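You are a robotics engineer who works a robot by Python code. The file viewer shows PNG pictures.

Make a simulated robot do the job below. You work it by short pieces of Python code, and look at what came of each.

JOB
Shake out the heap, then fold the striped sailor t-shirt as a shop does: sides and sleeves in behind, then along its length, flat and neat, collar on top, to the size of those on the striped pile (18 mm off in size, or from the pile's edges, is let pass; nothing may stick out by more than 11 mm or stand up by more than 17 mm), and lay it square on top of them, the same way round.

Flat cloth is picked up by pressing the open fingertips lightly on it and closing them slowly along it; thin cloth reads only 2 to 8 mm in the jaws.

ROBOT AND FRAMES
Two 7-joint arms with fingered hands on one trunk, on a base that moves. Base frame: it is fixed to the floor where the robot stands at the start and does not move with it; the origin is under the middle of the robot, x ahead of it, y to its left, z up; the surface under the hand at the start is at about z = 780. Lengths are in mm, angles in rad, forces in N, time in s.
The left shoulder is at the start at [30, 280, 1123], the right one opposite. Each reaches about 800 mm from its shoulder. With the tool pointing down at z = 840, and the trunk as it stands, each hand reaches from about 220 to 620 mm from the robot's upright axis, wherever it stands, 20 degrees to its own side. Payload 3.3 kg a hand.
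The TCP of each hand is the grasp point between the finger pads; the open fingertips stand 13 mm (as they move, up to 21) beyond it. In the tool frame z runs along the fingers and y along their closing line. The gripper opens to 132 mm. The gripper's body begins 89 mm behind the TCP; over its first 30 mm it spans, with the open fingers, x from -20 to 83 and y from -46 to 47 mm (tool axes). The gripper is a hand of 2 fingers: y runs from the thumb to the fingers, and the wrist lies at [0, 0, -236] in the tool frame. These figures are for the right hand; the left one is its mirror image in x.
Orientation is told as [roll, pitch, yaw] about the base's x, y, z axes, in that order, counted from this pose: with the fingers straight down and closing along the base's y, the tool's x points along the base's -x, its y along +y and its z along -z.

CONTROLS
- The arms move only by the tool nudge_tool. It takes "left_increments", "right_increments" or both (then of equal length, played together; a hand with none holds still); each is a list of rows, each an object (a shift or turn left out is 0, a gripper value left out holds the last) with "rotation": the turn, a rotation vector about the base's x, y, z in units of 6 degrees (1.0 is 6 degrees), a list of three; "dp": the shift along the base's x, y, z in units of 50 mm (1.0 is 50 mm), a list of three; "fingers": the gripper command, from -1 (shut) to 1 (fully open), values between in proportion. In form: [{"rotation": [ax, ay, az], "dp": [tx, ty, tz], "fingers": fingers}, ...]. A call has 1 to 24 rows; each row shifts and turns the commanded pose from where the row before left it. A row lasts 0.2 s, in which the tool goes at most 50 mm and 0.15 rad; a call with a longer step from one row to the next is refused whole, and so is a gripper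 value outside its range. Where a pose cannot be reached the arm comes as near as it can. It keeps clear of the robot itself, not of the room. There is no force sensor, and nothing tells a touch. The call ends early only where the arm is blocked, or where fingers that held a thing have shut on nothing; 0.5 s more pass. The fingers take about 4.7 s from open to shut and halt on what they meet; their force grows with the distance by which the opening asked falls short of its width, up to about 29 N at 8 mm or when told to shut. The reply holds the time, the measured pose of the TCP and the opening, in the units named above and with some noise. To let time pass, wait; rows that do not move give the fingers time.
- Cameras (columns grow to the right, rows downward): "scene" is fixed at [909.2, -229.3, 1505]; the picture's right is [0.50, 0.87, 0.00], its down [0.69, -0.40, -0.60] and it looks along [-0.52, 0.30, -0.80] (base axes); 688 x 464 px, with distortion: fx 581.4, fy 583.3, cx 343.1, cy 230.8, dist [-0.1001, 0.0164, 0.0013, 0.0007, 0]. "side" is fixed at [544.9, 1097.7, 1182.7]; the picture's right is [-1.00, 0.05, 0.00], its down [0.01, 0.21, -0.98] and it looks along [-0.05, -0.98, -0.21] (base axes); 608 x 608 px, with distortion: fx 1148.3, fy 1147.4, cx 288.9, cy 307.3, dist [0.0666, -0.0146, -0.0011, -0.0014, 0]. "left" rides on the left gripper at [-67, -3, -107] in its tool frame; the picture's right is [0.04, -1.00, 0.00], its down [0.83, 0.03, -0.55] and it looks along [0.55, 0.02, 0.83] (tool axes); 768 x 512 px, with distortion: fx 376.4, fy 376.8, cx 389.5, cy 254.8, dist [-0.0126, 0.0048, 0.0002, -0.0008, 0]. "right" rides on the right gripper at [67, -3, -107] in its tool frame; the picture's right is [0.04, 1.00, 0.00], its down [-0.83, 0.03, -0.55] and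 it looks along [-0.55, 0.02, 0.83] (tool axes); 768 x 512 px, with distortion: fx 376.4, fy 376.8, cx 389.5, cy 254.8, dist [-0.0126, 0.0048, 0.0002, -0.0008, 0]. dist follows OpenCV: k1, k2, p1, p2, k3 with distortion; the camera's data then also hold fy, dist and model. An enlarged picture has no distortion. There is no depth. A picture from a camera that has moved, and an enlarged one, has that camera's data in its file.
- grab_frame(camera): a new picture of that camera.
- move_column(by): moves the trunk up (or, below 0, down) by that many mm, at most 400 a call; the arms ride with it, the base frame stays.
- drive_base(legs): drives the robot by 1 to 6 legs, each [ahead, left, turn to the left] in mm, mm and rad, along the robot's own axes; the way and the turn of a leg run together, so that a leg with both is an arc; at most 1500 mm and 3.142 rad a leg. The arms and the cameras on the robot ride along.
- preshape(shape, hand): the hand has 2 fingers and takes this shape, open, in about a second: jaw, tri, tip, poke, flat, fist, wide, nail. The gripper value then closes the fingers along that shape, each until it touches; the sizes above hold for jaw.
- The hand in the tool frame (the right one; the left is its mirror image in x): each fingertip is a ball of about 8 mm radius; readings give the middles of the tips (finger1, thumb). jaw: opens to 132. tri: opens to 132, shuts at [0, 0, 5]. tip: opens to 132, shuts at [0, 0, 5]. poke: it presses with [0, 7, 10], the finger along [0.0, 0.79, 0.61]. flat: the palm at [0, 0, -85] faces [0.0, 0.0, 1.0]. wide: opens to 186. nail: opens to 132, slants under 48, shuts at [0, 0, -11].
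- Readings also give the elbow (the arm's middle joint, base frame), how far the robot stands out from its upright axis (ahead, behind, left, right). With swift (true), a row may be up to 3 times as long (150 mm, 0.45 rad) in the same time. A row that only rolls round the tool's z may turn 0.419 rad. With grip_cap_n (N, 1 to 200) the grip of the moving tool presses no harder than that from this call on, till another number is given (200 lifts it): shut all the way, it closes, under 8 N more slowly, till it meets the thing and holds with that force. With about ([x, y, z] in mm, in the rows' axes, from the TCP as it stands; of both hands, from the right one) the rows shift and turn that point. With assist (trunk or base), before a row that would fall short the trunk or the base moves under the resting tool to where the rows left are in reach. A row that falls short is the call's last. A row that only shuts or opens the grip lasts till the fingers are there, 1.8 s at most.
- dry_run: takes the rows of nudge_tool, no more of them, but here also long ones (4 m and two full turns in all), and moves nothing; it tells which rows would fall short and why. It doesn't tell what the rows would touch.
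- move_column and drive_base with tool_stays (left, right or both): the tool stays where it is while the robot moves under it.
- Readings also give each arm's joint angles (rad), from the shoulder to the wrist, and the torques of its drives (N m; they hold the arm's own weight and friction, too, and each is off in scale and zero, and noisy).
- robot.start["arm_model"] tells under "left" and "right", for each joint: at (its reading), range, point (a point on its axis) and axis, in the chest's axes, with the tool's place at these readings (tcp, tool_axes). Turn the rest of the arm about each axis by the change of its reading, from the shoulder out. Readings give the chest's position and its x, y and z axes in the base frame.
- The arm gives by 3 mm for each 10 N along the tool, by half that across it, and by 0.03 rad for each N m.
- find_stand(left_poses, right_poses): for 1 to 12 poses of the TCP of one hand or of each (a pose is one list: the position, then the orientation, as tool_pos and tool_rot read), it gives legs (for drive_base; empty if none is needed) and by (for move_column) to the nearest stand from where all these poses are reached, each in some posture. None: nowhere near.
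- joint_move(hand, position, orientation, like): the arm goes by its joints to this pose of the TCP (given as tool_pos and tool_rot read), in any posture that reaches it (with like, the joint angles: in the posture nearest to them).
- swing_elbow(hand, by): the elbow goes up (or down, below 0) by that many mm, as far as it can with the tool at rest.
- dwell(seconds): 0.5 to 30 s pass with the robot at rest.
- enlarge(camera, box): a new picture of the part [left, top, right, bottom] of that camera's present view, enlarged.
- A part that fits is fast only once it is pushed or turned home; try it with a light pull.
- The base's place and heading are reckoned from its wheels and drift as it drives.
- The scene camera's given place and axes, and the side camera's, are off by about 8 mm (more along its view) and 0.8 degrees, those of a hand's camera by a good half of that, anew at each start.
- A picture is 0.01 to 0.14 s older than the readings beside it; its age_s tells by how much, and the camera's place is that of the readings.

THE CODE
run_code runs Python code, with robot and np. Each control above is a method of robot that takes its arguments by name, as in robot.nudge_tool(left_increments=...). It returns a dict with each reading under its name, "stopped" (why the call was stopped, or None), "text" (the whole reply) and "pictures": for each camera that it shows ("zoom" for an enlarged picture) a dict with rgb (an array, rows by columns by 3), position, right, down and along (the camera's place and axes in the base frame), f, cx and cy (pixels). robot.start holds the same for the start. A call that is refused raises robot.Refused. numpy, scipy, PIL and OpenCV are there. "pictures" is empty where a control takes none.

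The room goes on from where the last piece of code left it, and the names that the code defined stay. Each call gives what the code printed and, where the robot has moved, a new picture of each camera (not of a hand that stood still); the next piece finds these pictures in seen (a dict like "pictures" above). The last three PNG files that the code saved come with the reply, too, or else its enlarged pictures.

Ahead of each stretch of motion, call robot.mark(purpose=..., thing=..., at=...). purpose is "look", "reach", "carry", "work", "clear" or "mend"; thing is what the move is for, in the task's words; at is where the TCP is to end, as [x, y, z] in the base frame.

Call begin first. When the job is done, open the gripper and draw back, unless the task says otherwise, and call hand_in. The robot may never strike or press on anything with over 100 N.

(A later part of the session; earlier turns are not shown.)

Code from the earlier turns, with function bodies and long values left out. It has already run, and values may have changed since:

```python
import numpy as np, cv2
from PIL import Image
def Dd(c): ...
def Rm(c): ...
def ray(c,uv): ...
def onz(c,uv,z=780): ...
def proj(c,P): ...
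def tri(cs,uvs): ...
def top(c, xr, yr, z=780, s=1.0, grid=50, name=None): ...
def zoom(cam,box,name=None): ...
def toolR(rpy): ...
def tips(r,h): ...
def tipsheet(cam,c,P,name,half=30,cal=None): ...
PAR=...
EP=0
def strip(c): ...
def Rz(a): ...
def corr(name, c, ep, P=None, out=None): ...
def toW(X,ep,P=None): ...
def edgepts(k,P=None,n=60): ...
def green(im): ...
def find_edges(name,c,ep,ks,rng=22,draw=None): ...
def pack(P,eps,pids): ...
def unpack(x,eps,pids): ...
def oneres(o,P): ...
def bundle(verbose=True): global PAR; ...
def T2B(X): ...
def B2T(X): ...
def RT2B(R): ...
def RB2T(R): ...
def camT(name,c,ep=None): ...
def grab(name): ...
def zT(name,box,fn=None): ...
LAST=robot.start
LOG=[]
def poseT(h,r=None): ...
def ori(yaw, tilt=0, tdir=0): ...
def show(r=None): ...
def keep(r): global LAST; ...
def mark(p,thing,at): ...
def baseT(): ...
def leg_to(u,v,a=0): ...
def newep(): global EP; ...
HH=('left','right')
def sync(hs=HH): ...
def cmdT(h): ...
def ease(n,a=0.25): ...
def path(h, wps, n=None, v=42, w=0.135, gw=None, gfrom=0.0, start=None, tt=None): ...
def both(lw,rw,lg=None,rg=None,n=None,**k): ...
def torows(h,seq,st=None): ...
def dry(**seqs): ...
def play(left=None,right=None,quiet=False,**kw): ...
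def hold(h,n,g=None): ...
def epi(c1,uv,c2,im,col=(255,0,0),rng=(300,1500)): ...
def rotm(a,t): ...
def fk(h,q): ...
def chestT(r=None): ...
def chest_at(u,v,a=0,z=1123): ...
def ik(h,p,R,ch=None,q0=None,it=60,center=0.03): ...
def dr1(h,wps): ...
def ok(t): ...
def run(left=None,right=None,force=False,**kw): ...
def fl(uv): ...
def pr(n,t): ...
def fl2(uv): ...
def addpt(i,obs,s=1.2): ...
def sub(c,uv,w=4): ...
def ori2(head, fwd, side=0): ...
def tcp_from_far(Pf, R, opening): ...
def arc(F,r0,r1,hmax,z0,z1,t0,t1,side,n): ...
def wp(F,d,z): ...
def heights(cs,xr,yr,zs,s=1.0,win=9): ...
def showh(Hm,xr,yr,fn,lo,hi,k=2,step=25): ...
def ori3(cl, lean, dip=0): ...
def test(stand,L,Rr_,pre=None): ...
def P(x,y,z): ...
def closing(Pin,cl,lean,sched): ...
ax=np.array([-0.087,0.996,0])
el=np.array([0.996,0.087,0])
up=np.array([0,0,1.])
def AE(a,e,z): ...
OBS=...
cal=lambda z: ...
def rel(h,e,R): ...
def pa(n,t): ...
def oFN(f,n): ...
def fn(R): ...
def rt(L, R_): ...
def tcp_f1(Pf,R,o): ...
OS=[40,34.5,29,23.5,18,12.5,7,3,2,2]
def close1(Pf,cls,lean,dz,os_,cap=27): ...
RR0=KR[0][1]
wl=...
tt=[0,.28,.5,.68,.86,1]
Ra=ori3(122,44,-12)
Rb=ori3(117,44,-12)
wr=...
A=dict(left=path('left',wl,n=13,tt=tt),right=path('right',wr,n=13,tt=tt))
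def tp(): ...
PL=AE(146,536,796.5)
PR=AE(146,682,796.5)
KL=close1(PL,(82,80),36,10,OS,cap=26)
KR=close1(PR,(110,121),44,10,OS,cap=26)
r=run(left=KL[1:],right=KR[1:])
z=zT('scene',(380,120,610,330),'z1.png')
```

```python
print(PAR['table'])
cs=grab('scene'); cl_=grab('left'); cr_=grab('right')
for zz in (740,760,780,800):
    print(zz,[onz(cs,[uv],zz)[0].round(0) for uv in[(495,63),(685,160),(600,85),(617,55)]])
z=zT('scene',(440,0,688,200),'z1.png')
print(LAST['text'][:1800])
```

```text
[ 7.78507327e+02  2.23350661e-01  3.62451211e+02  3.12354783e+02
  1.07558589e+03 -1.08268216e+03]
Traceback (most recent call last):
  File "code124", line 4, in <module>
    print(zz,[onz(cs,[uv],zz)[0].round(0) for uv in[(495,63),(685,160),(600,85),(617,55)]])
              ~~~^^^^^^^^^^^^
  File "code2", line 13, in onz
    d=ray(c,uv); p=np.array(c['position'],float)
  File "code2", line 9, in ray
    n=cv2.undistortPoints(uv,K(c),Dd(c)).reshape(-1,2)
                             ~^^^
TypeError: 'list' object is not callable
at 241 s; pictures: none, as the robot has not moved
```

```python
import linecache
src=[l for l in linecache.getlines('code2') if l.startswith('def K(') or l.startswith('K=')]
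print(src); exec(''.join(src))
cs=grab('scene'); cl_=grab('left'); cr_=grab('right')
for zz in (740,760,780,800):
    print(zz,[onz(cs,[uv],zz)[0].round(0) for uv in[(495,63),(685,160),(600,85),(617,55)]])
z=zT('scene',(440,0,687,200),'z1.png')
print(LAST['text'][:2200])
```

```text
["def K(c): return np.array([[c['f'],0,c['cx']],[0,c.get('fy',c['f']),c['cy']],[0,0,1.]])\n"]
740 [array([317., 478., 740.]), array([727., 534., 740.]), array([503., 590., 740.]), array([473., 708., 740.])]
760 [array([331., 454., 760.]), array([730., 509., 760.]), array([512., 564., 760.]), array([482., 678., 760.])]
780 [array([344., 430., 780.]), array([732., 483., 780.]), array([520., 537., 780.]), array([492., 649., 780.])]
800 [array([357., 407., 800.]), array([735., 458., 800.]), array([529., 511., 800.]), array([501., 619., 800.])]
time: 240.8
left_tool_pos: [464.1, 312.3, 797.6]
left_tool_rot: [0.543, 0.553, -2.787]
left_grip_width: 9.6
left_shape: jaw
left_fingertips: [[-0.9, 7.3, 1.5], [-0.4, -10.5, 3.7]]
left_joint angles: [1.655, 0.325, -2.033, 1.991, -0.548, -0.691, 1.326]
left_joint torques: [12.17, 0.41, 3.8, 1.48, 0.39, 0.06, 0.04]
left_elbow: [272.0, 603.0, 1116.0]
right_tool_pos: [596.2, 352.0, 796.2]
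right_tool_rot: [0.592, 0.676, -1.979]
right_grip_width: 6.3
right_shape: jaw
right_fingertips: [[0.4, 1.6, 1.2], [0.0, -8.4, 3.0]]
right_joint angles: [1.508, -0.222, -1.895, 1.087, -0.892, -0.771, -2.662]
right_joint torques: [13.7, -0.48, 4.67, -0.45, 0.51, -0.47, 0.0]
right_elbow: [390.0, 77.0, 1078.0]
left joints allow a turn about the tool's z of: [3.316, -1.396]
right joints allow a turn about the tool's z of: [4.014, -0.524]
trunk travel left (down, up): [-401.0, 360.0]
robot x, y, heading: [50.0, 191.0, 0.234]
stands out: [590.0, 300.0, 410.0, 340.0]
chest position: [62.6, 194.1, 1119.4]
chest axes: [[0.9705, 0.2346, -0.0556], [-0.2351, 0.972, -0.001], [0.0538, 0.014, 0.9985]]
at 241 s; pictures: z1.png
```

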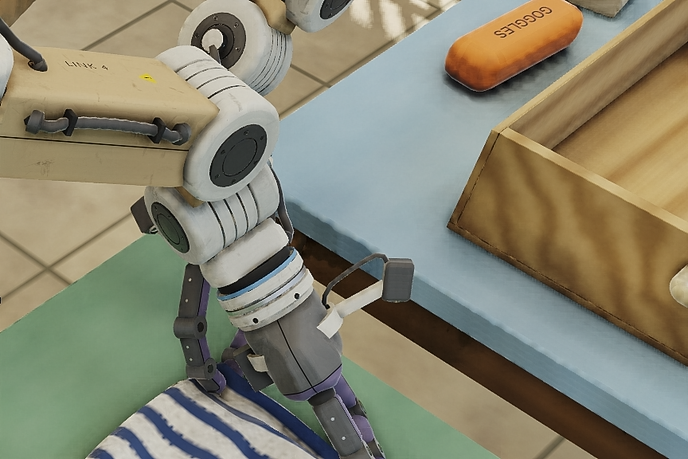

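```python
b=baseT()
def two(F,rel_,cl,lean):
    # F: finger1's ball; rel_=(outward, dz) of the thumb's ball
    D=np.hypot(*rel_); R=ori3(cl,lean,np.degrees(np.arctan2(rel_[1],rel_[0]))); o=D-16
    return tcp_f1(F,R,o),R,o
for v in (290,310,335):
  for (cl0,cl1,ll),(cr0,cr1,lr) in[((66,80,36),(115,110,44)),((60,76,38),(120,118,46))]:
    L=[two(P(526,188,799),(50,-6),cl0,ll)[:2],two(P(516,288,799),(62,-8),cl1,ll)[:2],two(P(516,288,799),(48,-32),cl1,ll)[:2],two(P(516,288,799),(15,-8.5),cl1,ll)[:2]]
    R_=[two(P(672,192,799),(50,-6),cr0,lr)[:2],two(P(662,288,799),(62,-8),cr1,lr)[:2],two(P(662,288,799),(48,-32),cr1,lr)[:2],two(P(662,288,799),(15,-8.5),cr1,lr)[:2]]
    print(v,cl0,cr0,test((76,v),L,R_)[:330])
for v in (290,310,335):
    print('stay',v,test((76,v),[(P(520,215,850),ori3(70,36,-14))],[(P(662,222,850),ori3(118,44,-14))])[:200])
```

```text
290 66 115 right hand would fall short: row 3, 4 (row 3: the arm would meet the robot's body; short by 6.0 mm and 0.227 rad; the last pose is in reach with the trunk moved by -100.0 mm; with assist the robot looks for a place from which the 
290 60 120 every row is in reach
310 66 115 left hand would fall short: row 4 (row 4: the arm would meet the other arm; short by 4.0 mm and 0.017 rad; the last pose is in reach with the trunk moved by 50.0 mm; with assist the robot looks for a place from which the rows are  | right hand would fall short: row 3 (row 3: the arm would meet the robot's body; short by 4.0 mm a
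310 60 120 every row is in reach
335 66 115 left hand would fall short: row 4 (row 4: the arm would meet the other arm; short by 4.0 mm and 0.017 rad; the last pose is in reach with the trunk moved by 50.0 mm; with assist the robot looks for a place from which the rows are  | right hand would fall short: row 3 (row 3: the arm would meet the other arm; short by 4.0 mm and 
335 60 120 every row is in reach
stay 290 every row is in reach
stay 310 every row is in reach
stay 335 every row is in reach
at 241 s; pictures: scene, side
```

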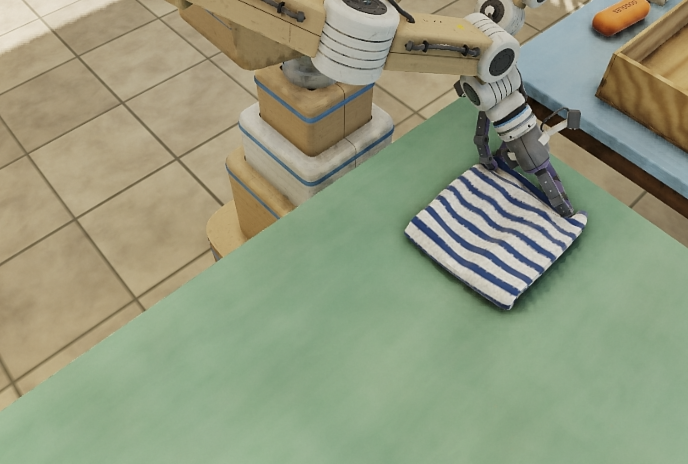

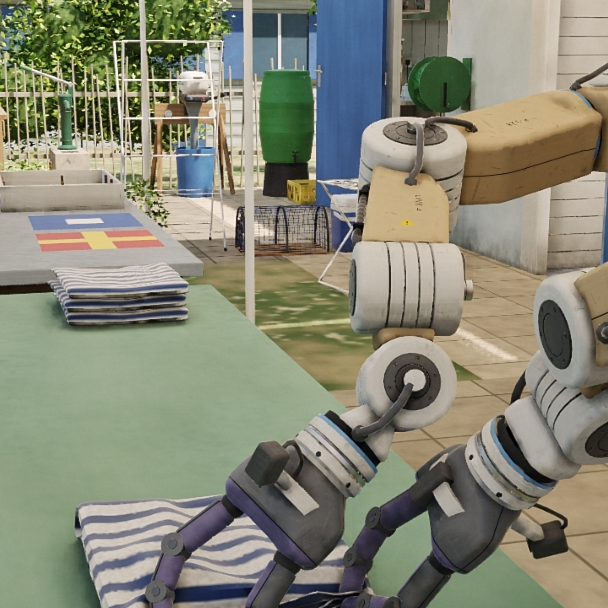

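```python
mark('mend','striped sailor t-shirt: let go of the missed pinch',AE(165,610,835))
def opener(F,cl0,cl1,lean):
    out=[]
    for o,d,dz,da in[(13,-16,1,0),(18.5,-10,2,0),(24,-6,4,0),(29.5,-5,9,0),(35,-5,17,-2),(40.5,-5,26,-6),(46,-5,33,-9),(46,-5,36,-10)]:
        cl=np.interp(o,[13,46],[cl0,cl1]); R=ori3(cl,lean,d); out.append((tcp_f1(F+up*dz+ax*da,R,o),R,o))
    return out
SL=opener(AE(148,536,798),80,74,37);SR=opener(AE(149,680,797),121,120,45)
r=run(left=SL,right=SR)
if r is not None:
    tp()
    zT('left',(300,40,600,300),'z1.png'); zT('right',(220,170,580,410),'z2.png'); z=zT('scene',(380,120,610,330),'z3.png')
```

```text
Traceback (most recent call last):
  File "code127", line 8, in <module>
    r=run(left=SL,right=SR)
  File "code27", line 7, in run
    r=play(**seqs,**kw)
  File "code14", line 51, in play
    r=keep(robot.nudge_tool(**args,**kw)); CMD.update(end)
           ~~~~~~~~~~~~~~~~^^^^^^^^^^^^^
Refused: row 1 steps farther than a row can; nothing moved
at 241 s; pictures: scene, side
```

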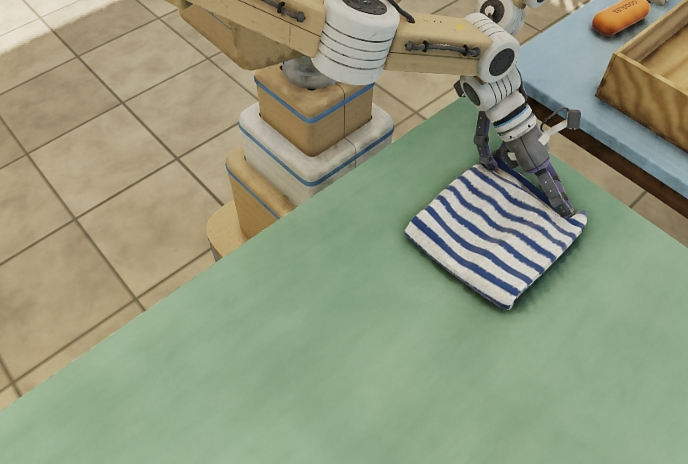

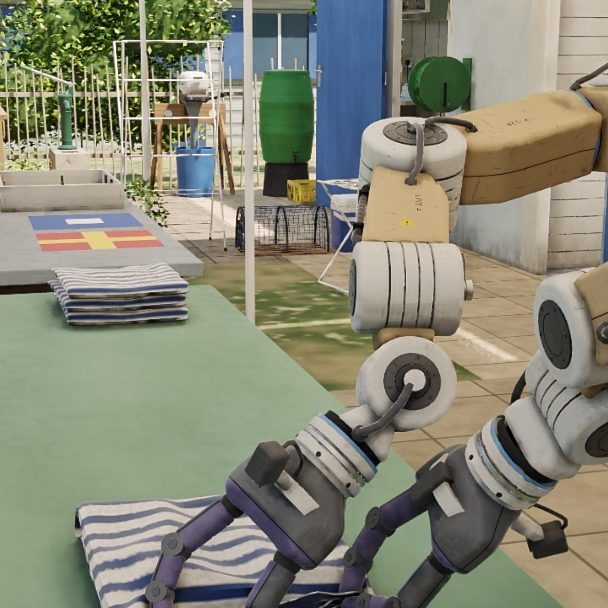

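```python
def opener(F,cl0,cl1,lean0,lean1):
    out=[]
    for o,d,dz,da in[(13,-19,1,0),(18.5,-12,2,0),(24,-7,4,0),(29.5,-5,9,0),(35,-5,17,-2),(40.5,-5,26,-6),(46,-5,33,-9),(46,-5,36,-10)]:
        cl=np.interp(o,[13,46],[cl0,cl1]); R=ori3(cl,np.interp(o,[13,46],[lean0,lean1]),d); out.append((tcp_f1(F+up*dz+ax*da,R,o),R,o))
    return out
SL=opener(AE(148,536,798),80,74,36,38);SR=opener(AE(149,680,797),121,120,44,46)
r=run(left=SL,right=SR)
if r is not None:
    tp()
    zT('left',(300,40,600,300),'z1.png'); zT('right',(220,170,580,410),'z2.png'); z=zT('scene',(380,120,610,330),'z3.png')
```

```text
t 243.7 stopped None base [50.0, 191.0, 0.234] chestT [ 103.  177. 1119.]
  left [527.2 216.1 835.5] rpy [  6.4  37.5 167.8] w 44.8 [[0.4, 31.3, 5.5], [0.5, -31.0, 5.3]] q [1.88, 0.077, -2.0, 1.981, -1.016, -0.583, 1.58] elb [ 399.  458. 1182.]
  right [646.4 225.  834. ] rpy [   6.9   45.7 -145.1] w 45.9 [[-0.1, 31.3, 5.1], [0.4, -31.8, 5.1]] q [1.557, -0.002, -1.737, 1.333, -0.815, -0.632, -2.546] elb [ 412.  -71. 1095.]
  err left [-0.3  1.2  0.3]
  err right [-0.1  2.2  0.2]
left ['a 138.7 e 536.0 z 834.2', 'a 196.6 e 558.3 z 828.9']
right ['a 140.8 e 679.9 z 833.0', 'a 198.0 e 653.7 z 828.1']
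at 244 s; pictures: scene, right, left, side, z1.png, z2.png, z3.png
```

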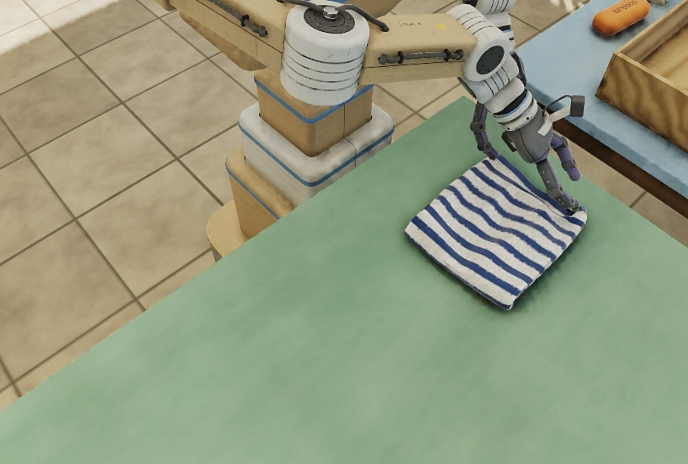

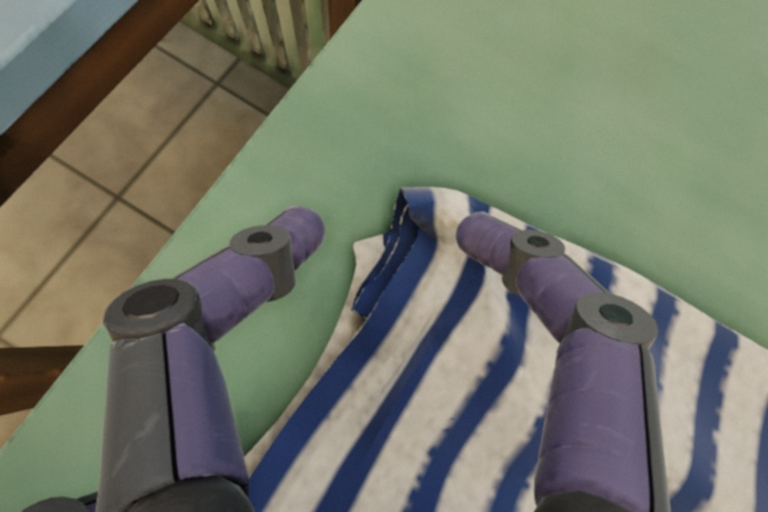

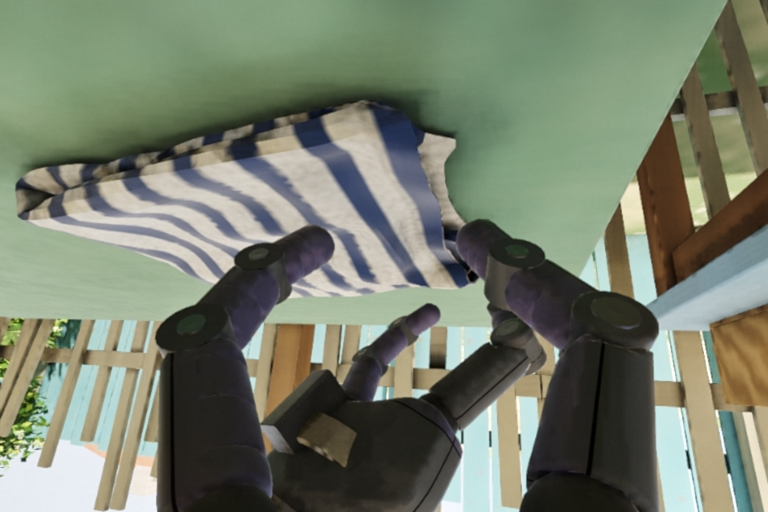

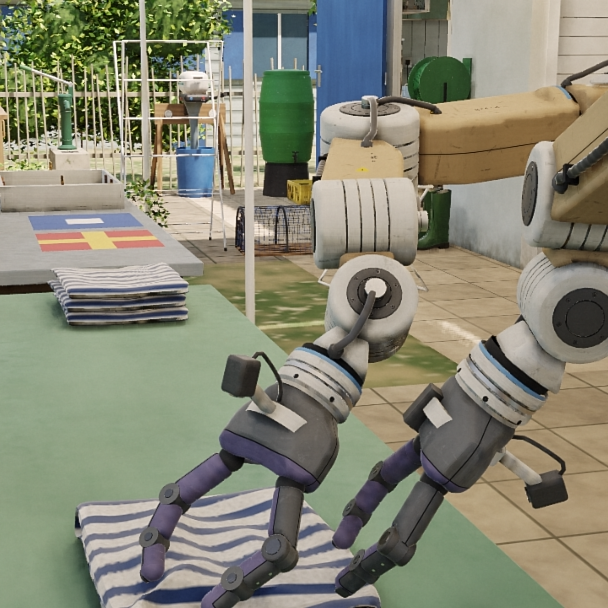

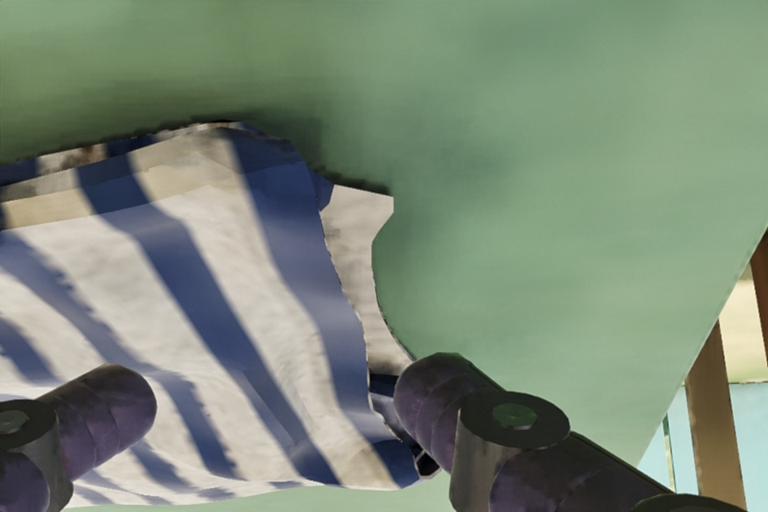

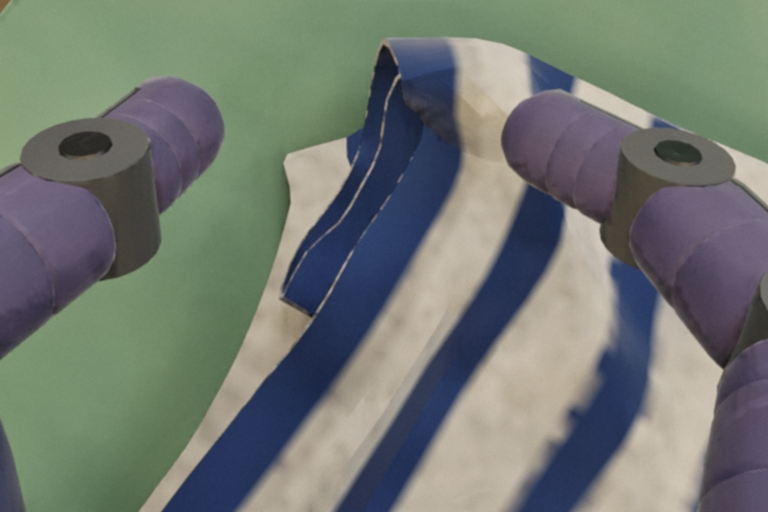

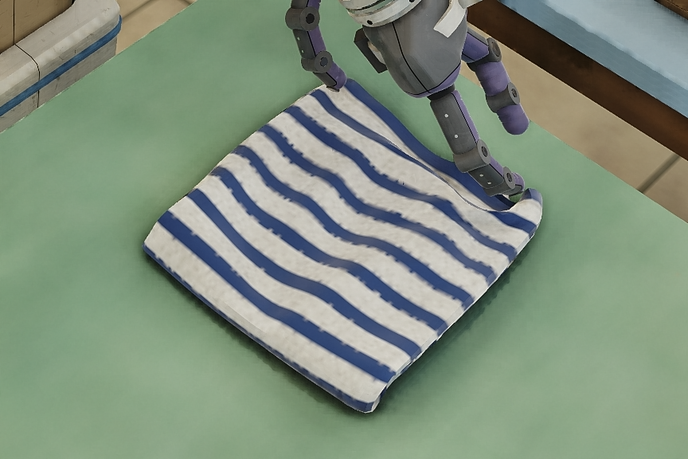

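```python
zl=zT('left',(300,40,600,300)); zr=zT('right',(220,170,580,410)); cs2=zT('scene',(460,130,610,250),'z1.png'); cs=zT('scene',(380,120,610,330))
pa('near collar',onz(zl,[(392,197)],782)[0]); pa('near rib seam',onz(zl,[(333,184)],783)[0])
pa('far collar',onz(zr,[(286,155)],784)[0]); pa('far rib seam',onz(zr,[(349,137)],784)[0])
pa('far flap end',onz(zr,[(281,298)],789)[0]); pa('neck',onz(zr,[(205,420)],783)[0])
for uv in[(275,370),(165,508),(350,255),(412,160)]: pa('hem outer edge',onz(zr,[uv],793)[0])
pa('far hem tip',tri([cs,zr],[(535,189),(387,40)]))
pa('near hem corner',tri([cs,zl],[(350,80),(303,158)]))
pa('near side',onz(zl,[(235,122)],786)[0])
for uv in[(145,250),(260,340),(368,412)]: pa('fold',onz(cs,[uv],788)[0])
top(cs,(470,740),(-40,280),z=800,s=2.5,name='t.png');
```

```text
near collar            [539.1 233.5 782. ] a 185.7 e 557.2 
near rib seam          [530.7 222.5 783. ] a 175.5 e 547.9 
far collar             [649.2 239.5 784. ] a 182.1 e 667.4 
far rib seam           [660.3 230.  784. ] a 171.6 e 677.7 
far flap end           [621.9 223.4 789. ] a 168.4 e 638.8 
neck                   [593.2 223.3 783. ] a 170.8 e 610.2 
hem outer edge         [609.1 216.6 793. ] a 162.8 e 625.6 
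hem outer edge         [577.1 220.5 793. ] a 169.4 e 594.0 
hem outer edge         [636.5 216.  793. ] a 159.8 e 652.7 
hem outer edge         [660.9 215.5 793. ] a 157.1 e 677.0 
far hem tip            [674.6 232.1 805.8] a 172.5 e 692.1 [1.1 1.1]
near hem corner        [511.9 224.1 793.5] a 178.6 e 529.3 [2.9 2.9]
near side              [505.5 210.2 786. ] a 165.4 e 521.8 
fold                   [517.6  -4.5 788. ] a -49.6 e 515.2 
fold                   [ 6.208e+02 -2.000e-01  7.880e+02] a -54.2 e 618.3 
fold                   [703.4  10.6 788. ] a -50.6 e 701.5
at 244 s; pictures: z1.png, t.png
```

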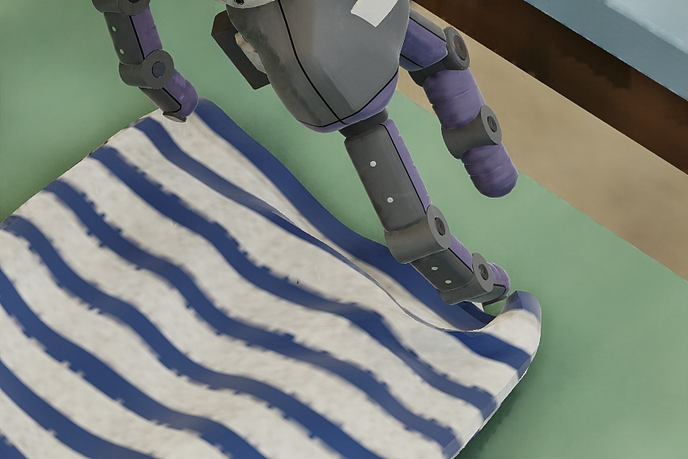

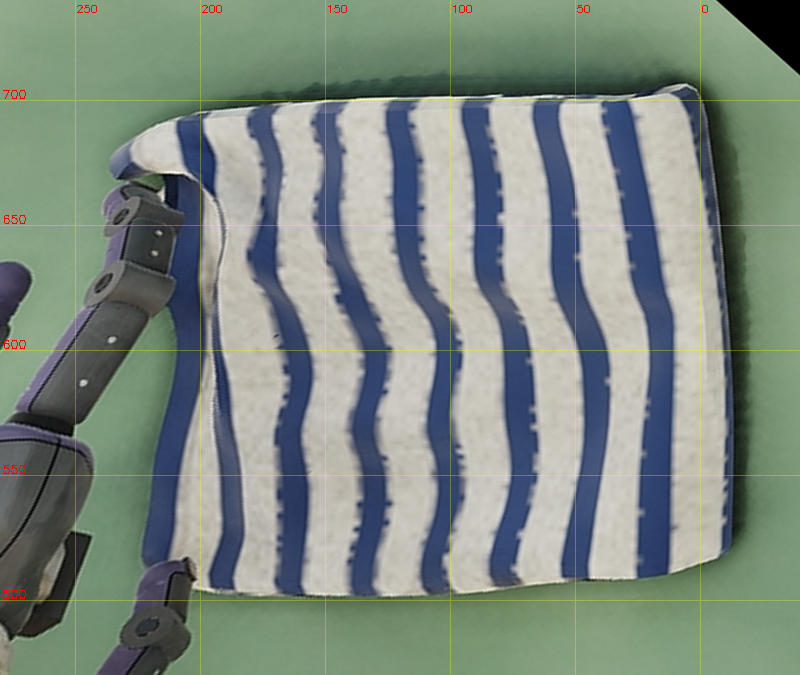

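```python
z1=zT('left',(300,70,470,183),'z1.png'); z2=zT('left',(130,80,350,200),'z2.png')
for uv in[(265,140),(300,135),(330,150),(480,190),(560,270)]: pa(str(uv),onz(z1,[uv],786)[0])
zT('side',(250,540,400,608),'z3.png');
```

```text
(265, 140)             [504.  204.7 786. ] a 160.0 e 519.7 
(300, 135)             [504.1 207.6 786. ] a 162.9 e 520.1 
(330, 150)             [506.2 209.4 786. ] a 164.5 e 522.4 
(480, 190)             [513.5 219.7 786. ] a 174.2 e 530.5 
(560, 270)             [524.8 223.8 786. ] a 177.2 e 542.2
at 244 s; pictures: z1.png, z2.png, z3.png
```

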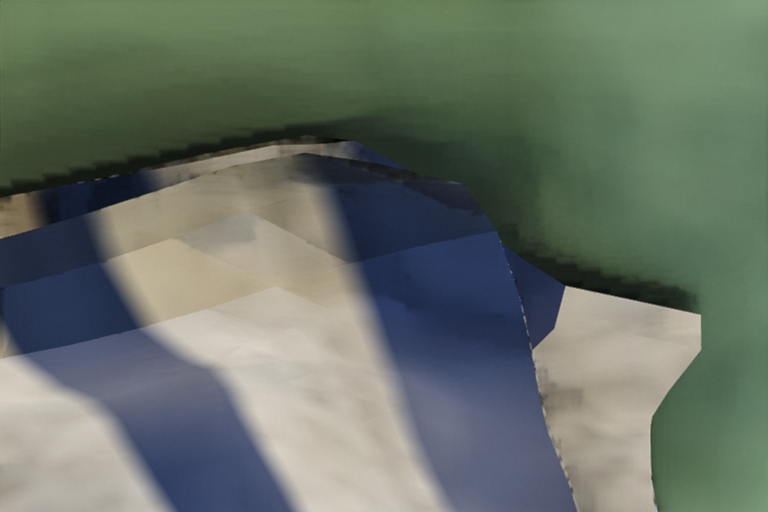

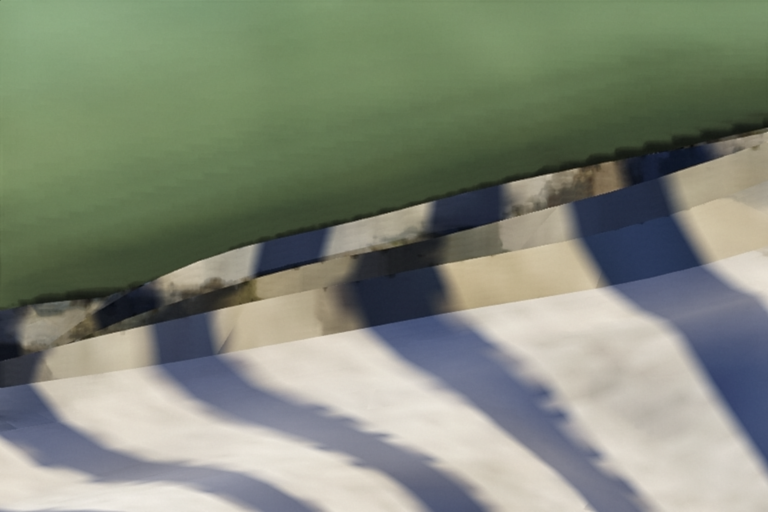

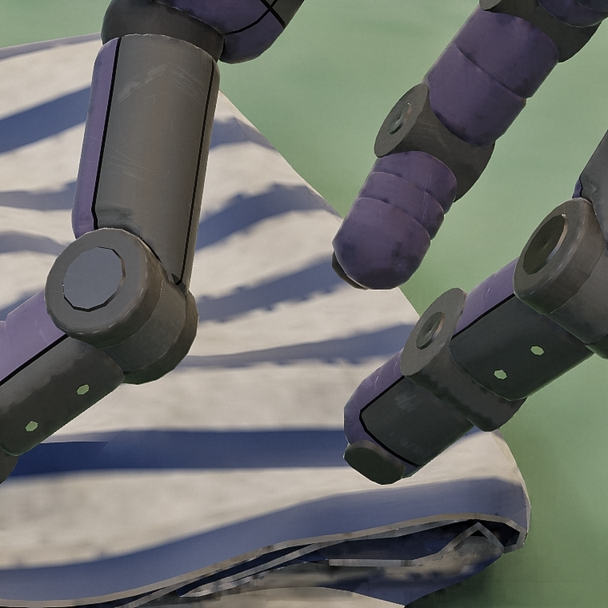

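```python
for nm,c,uvs in[('z2',z2,[(12,320),(95,325),(158,292),(258,258),(328,238),(432,215),(503,197),(624,170),(712,150)]),('z1',z1,[(40,205),(152,180),(352,143),(505,248),(565,287),(700,315)])]:
    print(nm,[('%.1f/%.0f'%(X@ax,X@el)) for X in onz(c,uvs,786)])
cl_=grab('left'); z3=zT('left',(0,130,200,263),'z1.png')
zs_=zT('scene',(500,190,600,320),'z2.png')
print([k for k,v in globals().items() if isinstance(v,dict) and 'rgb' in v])
```

```text
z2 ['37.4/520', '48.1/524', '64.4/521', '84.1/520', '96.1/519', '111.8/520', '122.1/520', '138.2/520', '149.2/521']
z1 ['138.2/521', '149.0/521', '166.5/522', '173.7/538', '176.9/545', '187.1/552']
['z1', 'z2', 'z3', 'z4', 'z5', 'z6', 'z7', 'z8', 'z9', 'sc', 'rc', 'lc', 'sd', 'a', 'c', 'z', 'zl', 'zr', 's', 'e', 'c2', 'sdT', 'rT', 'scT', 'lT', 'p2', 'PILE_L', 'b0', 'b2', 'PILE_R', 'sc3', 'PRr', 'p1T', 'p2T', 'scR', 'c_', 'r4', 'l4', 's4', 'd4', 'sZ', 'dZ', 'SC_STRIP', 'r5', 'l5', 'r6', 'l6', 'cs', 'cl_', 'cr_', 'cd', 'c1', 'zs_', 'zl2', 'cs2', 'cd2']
at 244 s; pictures: z1.png, z2.png
```

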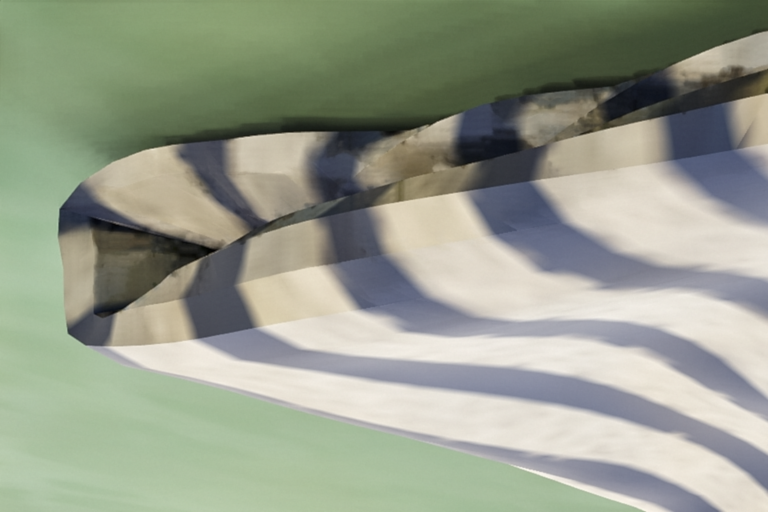

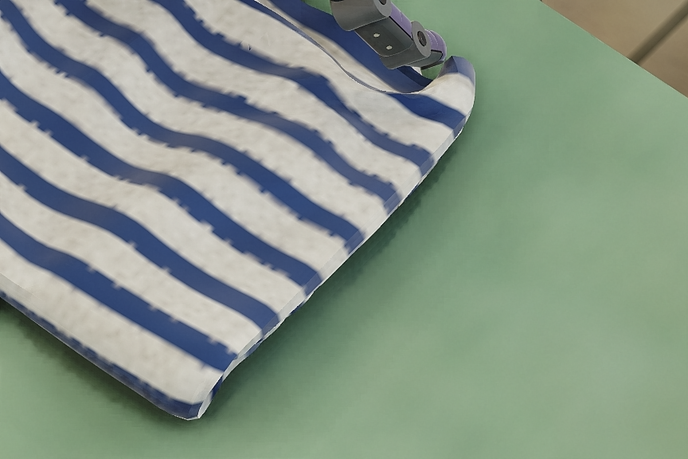

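```python
b=baseT()
pl,Rl=poseT('left'); pr_,Rr=poseT('right')
def thumb_at(T_,cl,lean,dip,o): R=ori3(cl,lean,dip); return tcp_from_far(T_,R,o),R
t=test((77,288),[(pl,Rl),thumb_at(P(540,227,790),74,36,-26,35),thumb_at(P(536,305,790),76,38,-26,35)],[(pr_,Rr),thumb_at(P(648,233,790),118,42,-26,35),thumb_at(P(644,308,790),118,46,-26,35)]); print(t)
if 'every row is in reach' in t:
    mark('mend','striped sailor t-shirt: stand for drawing the package to the table end',(pl+pr_)/2)
    r=keep(robot.drive_base(legs=[leg_to(77,288)],tool_stays='both')); newep(); sync(); show(); print(r['stopped'],baseT())
    ims=[]
    for n in HH:
        c=grab(n); d=c['rgb'].copy()
        o=find_edges(n,c['raw'],EP,['left'],rng=14,draw=d); OBS+=o; ims.append(d); print(n,[(x['k'],len(x['uv'])) for x in o])
    Image.fromarray(np.hstack(ims)).save('e.png')
    zl=zT('left',(300,40,600,300),'z1.png'); zr=zT('right',(220,170,580,410),'z2.png')
```

```text
every row is in reach
t 246.7 stopped None base [12.4, 293.8, 0.226] chestT [  91.  287. 1119.]
  left [527.1 218.2 835.7] rpy [  6.5  37.8 167.8] w 44.8 [[0.4, 31.3, 5.5], [0.5, -31.0, 5.3]] q [1.834, -0.251, -1.943, 1.566, -1.044, -0.457, 1.552] elb [ 377.  472. 1166.]
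  right [646.6 225.7 833.6] rpy [   7.4   45.9 -144.4] w 45.9 [[-0.1, 31.3, 5.1], [0.4, -31.8, 5.1]] q [1.592, 0.342, -1.796, 1.59, -0.695, -0.583, -2.665] elb [ 390.  -62. 1103.]
None [7.56879784e+01 2.85841546e+02 4.04487993e-03]
left [('left', 15)]
right [('left', 19)]
at 247 s; pictures: scene, side, e.png, z1.png, z2.png
```

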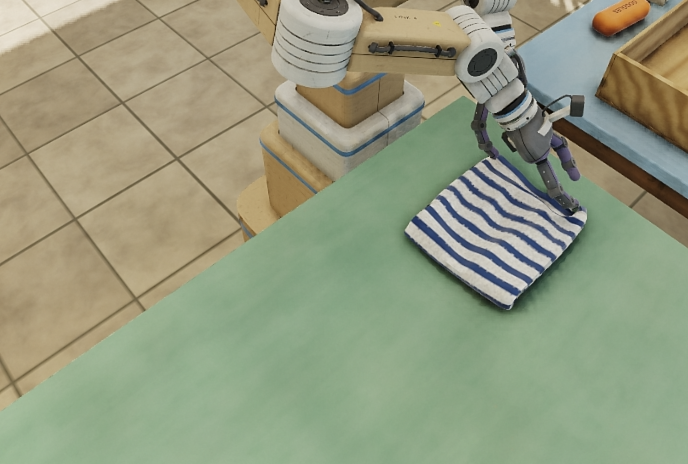

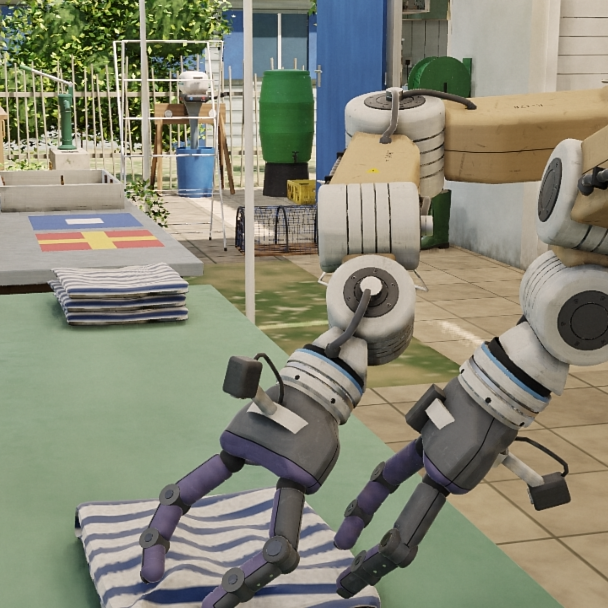

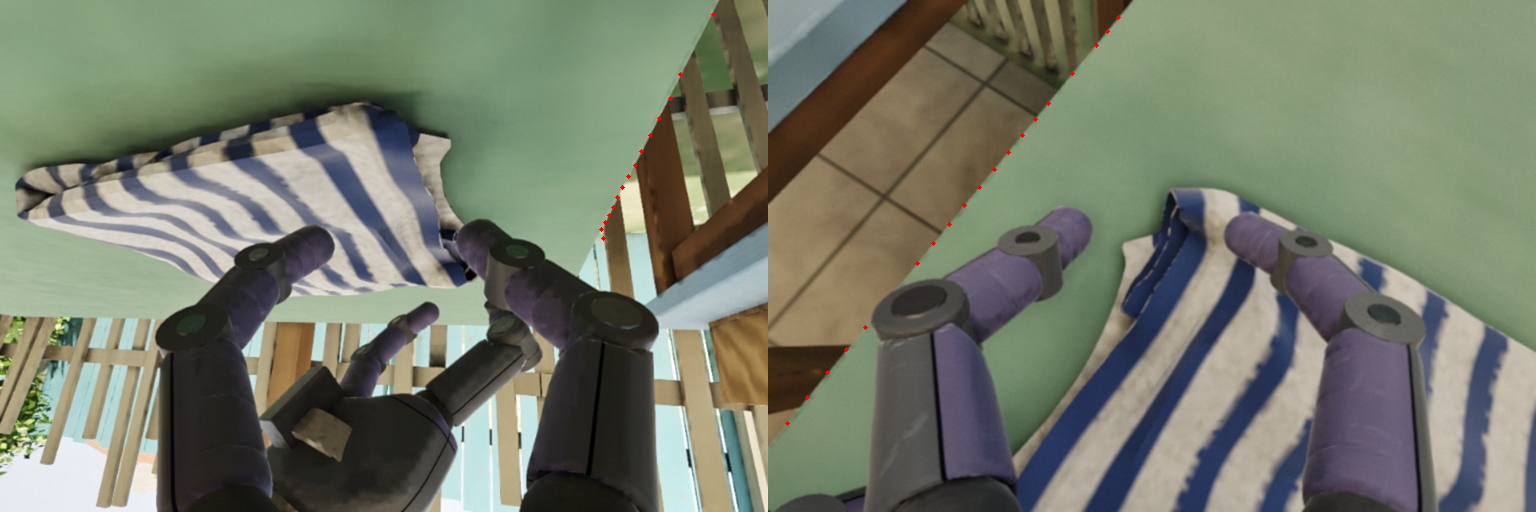

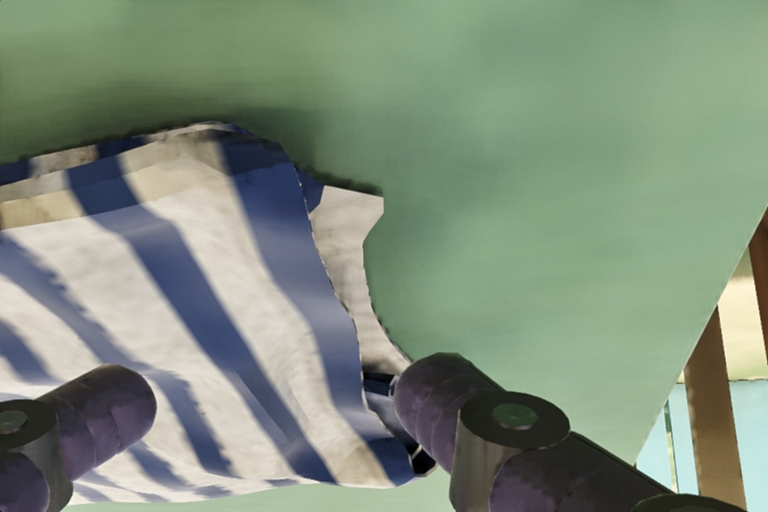

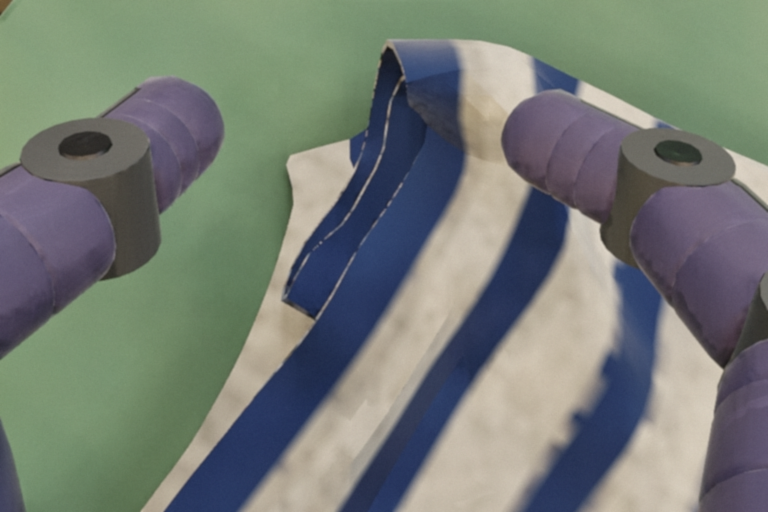

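```python
bundle(False); print({e:v.round(4) for e,v in PAR['ep'].items() if e>6}, PAR['table'].round(3))
zl=zT('left',(300,40,600,300)); zr=zT('right',(220,170,580,410))
pa('near collar',onz(zl,[(383,198)],782)[0]); pa('near rib seam',onz(zl,[(325,186)],783)[0]); pa('near neck',onz(zl,[(363,248)],783)[0])
pa('near hem edge',onz(zl,[(320,255)],791)[0])
pa('far collar',onz(zr,[(289,156)],784)[0]); pa('far rib seam',onz(zr,[(351,139)],784)[0]); pa('far flap edge',onz(zr,[(340,195)],789)[0])
for o in OBS[-2:]:
    c=camT(o['cam'],o['c']); X=onz(c,o['uv'],779); print(o['cam'],X[::3,:2].round(1).tolist())
tp(); print(baseT())
```

```text
{7: array([-1.4238e+00,  2.1054e+00,  1.5000e-03]), 8: array([-1.9522e+00,  4.4602e+00, -3.4000e-03])} [ 7.786450e+02  2.230000e-01  3.624660e+02  3.122880e+02  1.075505e+03
 -1.082678e+03]
near collar            [541.  233.5 782. ] a 185.4 e 559.2 
near rib seam          [532.9 222.7 783. ] a 175.4 e 550.1 
near neck              [557.9 225.8 783. ] a 176.4 e 575.4 
near hem edge          [546.3 218.5 791. ] a 170.1 e 563.1 
far collar             [651.2 238.6 784. ] a 181.0 e 669.4 
far rib seam           [662.1 229.1 784. ] a 170.6 e 679.4 
far flap edge          [648.8 224.3 789. ] a 166.9 e 665.7 
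left [[504.9, 312.2], [548.7, 311.5], [582.0, 311.5], [614.4, 310.7], [647.9, 310.9]]
right [[516.5, 311.5], [549.7, 312.1], [604.9, 311.7], [638.1, 311.6], [671.2, 311.4], [715.5, 311.7], [759.7, 312.0]]
left ['a 140.5 e 537.2 z 834.4', 'a 198.3 e 559.9 z 829.1']
right ['a 140.6 e 681.5 z 832.8', 'a 197.7 e 655.3 z 827.5']
[ 7.74405918e+01  2.88213452e+02 -1.52709621e-03]
at 247 s; pictures: 542_zoom.png, 543_zoom.png
```

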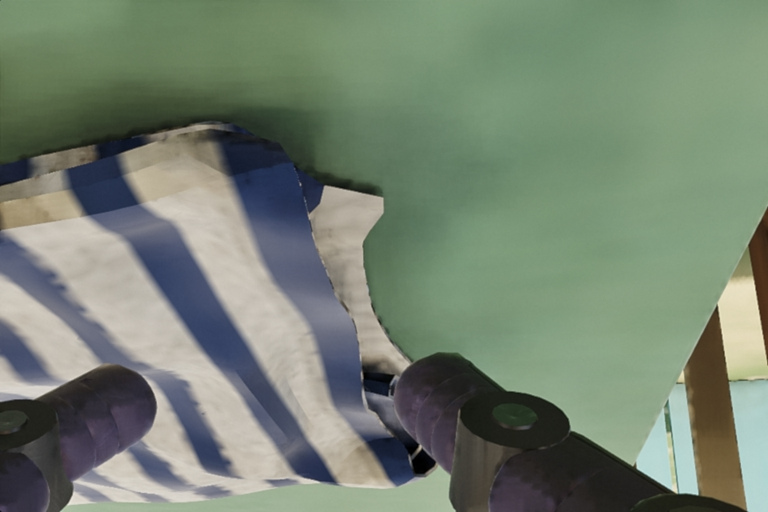

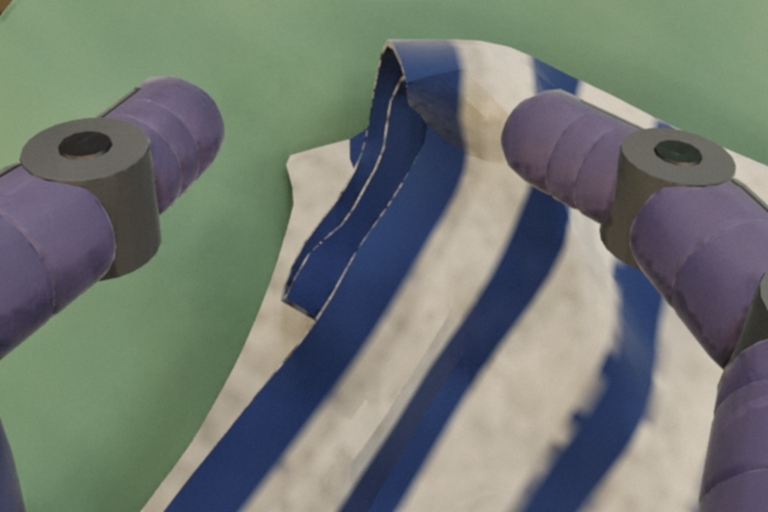

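```python
TL=P(543.5,225.5,787.5);TR=P(650,229.5,787.5)
def th(T_,cl,lean,dip,o): R=ori3(cl,lean,dip); return (tcp_from_far(T_,R,o),R)
wl=[th(TL+[0,3,24],72,33,-26,35),th(TL,72,33,-26,35)]; wr=[th(TR+[0,3,24],118,42,-26,35),th(TR,118,42,-26,35)]
A=dict(left=path('left',wl,n=9,gw=35,tt=[0,.55,1]),right=path('right',wr,n=9,gw=35,tt=[0,.55,1]))
mark('mend','striped sailor t-shirt: draw the package to the table end by its collar',(wl[-1][0]+wr[-1][0])/2+[0,90,0])
r=run(**A)
def tq():
    for h in HH: print(h,[B2T(t).round(1).tolist() for t in tips(LAST,h)])
if r is not None:
    tq(); zT('left',(320,150,560,310),'z1.png'); zT('right',(230,150,500,330),'z2.png')
```

```text
t 249.0 stopped None base [12.4, 293.7, 0.226] chestT [  92.  291. 1119.]
  left [535.2 208.1 804.6] rpy [ 30.1  29.7 177.9] w 34.4 [[0.4, 24.5, 5.2], [0.7, -24.2, 4.5]] q [1.641, 0.033, -1.943, 1.583, -0.592, -0.403, 1.246] elb [ 399.  555. 1114.]
  right [657.2 211.2 804.1] rpy [  33.    37.1 -130.7] w 34.8 [[0.1, 25.3, 5.0], [-0.4, -23.7, 4.0]] q [1.583, 0.093, -1.904, 1.414, -0.934, -0.787, -2.599] elb [ 399.   10. 1098.]
  err left [0.8 1.8 2.2]
  err right [0.2 2.1 2.1]
left [[530.8, 184.4, 811.6], [544.4, 226.5, 791.0]]
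right [[671.6, 191.3, 811.8], [650.0, 230.0, 790.9]]
at 249 s; pictures: scene, right, left, side, z1.png, z2.png
```

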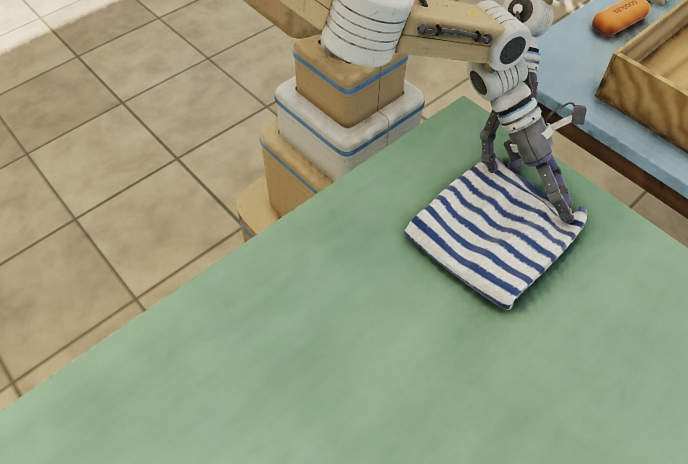

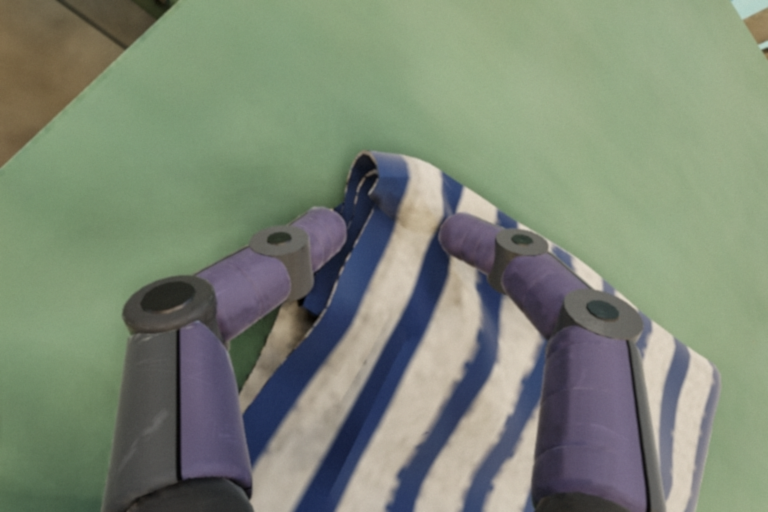

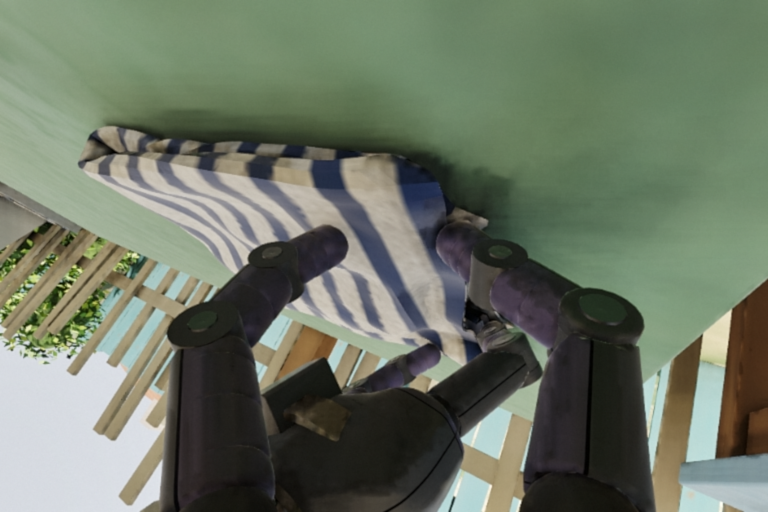

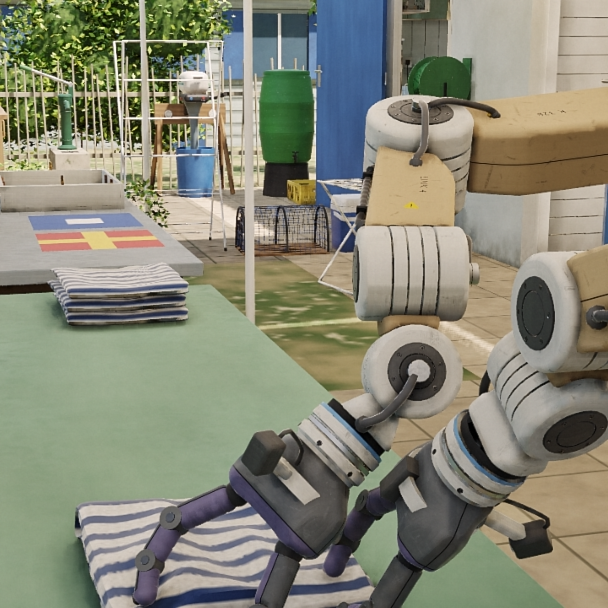

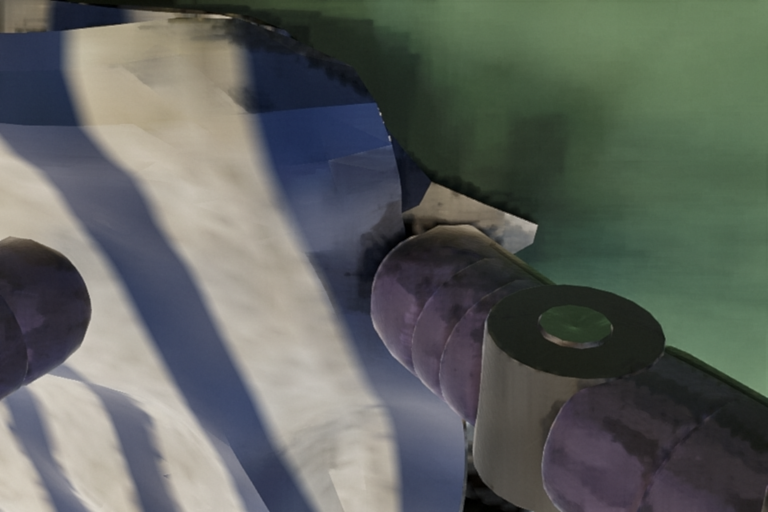

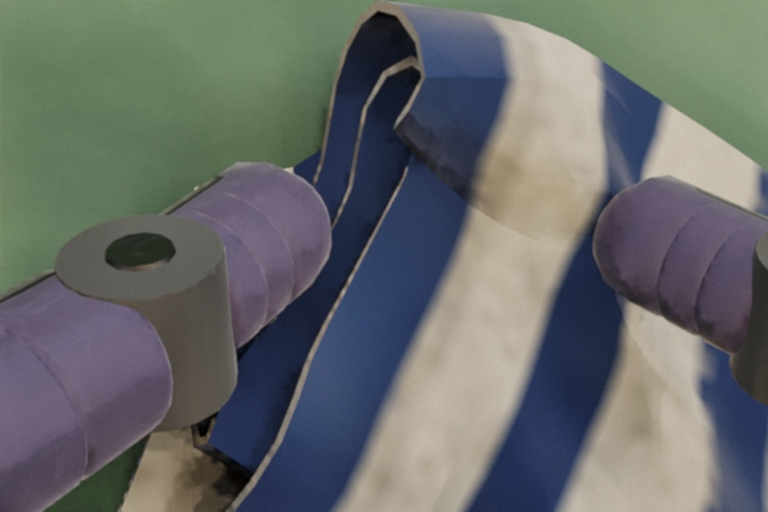

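```python
def shift(d,n,dr=None):
    return dict(left=path('left',[(cmdT('left')[0]+d,None)],n=n),right=path('right',[(cmdT('right')[0]+(d if dr is None else dr),None)],n=n))
r=run(**shift(P(-0.5,25,-0.5),6))
if r is not None:
    tq(); zl=zT('left',(320,150,560,310),'z1.png'); zr=zT('right',(230,150,500,330),'z2.png')
    cs=zT('scene',(380,100,630,330)); top(cs,(470,740),(-40,320),z=800,s=2.3,name='t.png')
```

```text
t 250.7 stopped None base [12.5, 293.6, 0.226] chestT [  91.  291. 1119.]
  left [534.2 230.6 805.5] rpy [ 30.4  29.8 177.9] w 34.4 [[0.4, 24.5, 5.2], [0.4, -25.0, 3.9]] q [1.663, 0.108, -1.974, 1.663, -0.555, -0.41, 1.237] elb [ 401.  577. 1119.]
  right [657.1 234.4 804.8] rpy [  33.1   37.1 -130.7] w 34.0 [[0.1, 25.3, 5.0], [0.1, -24.5, 5.1]] q [1.571, 0.014, -1.888, 1.332, -0.958, -0.778, -2.592] elb [ 398.   34. 1095.]
  err left [ 0.3 -0.7  3.6]
  err right [0.6 0.2 3.3]
left [[529.8, 207.0, 812.6], [543.2, 249.9, 791.8]]
right [[671.5, 214.4, 812.5], [650.7, 254.1, 790.8]]
at 251 s; pictures: scene, right, left, side, z1.png, z2.png, t.png
```

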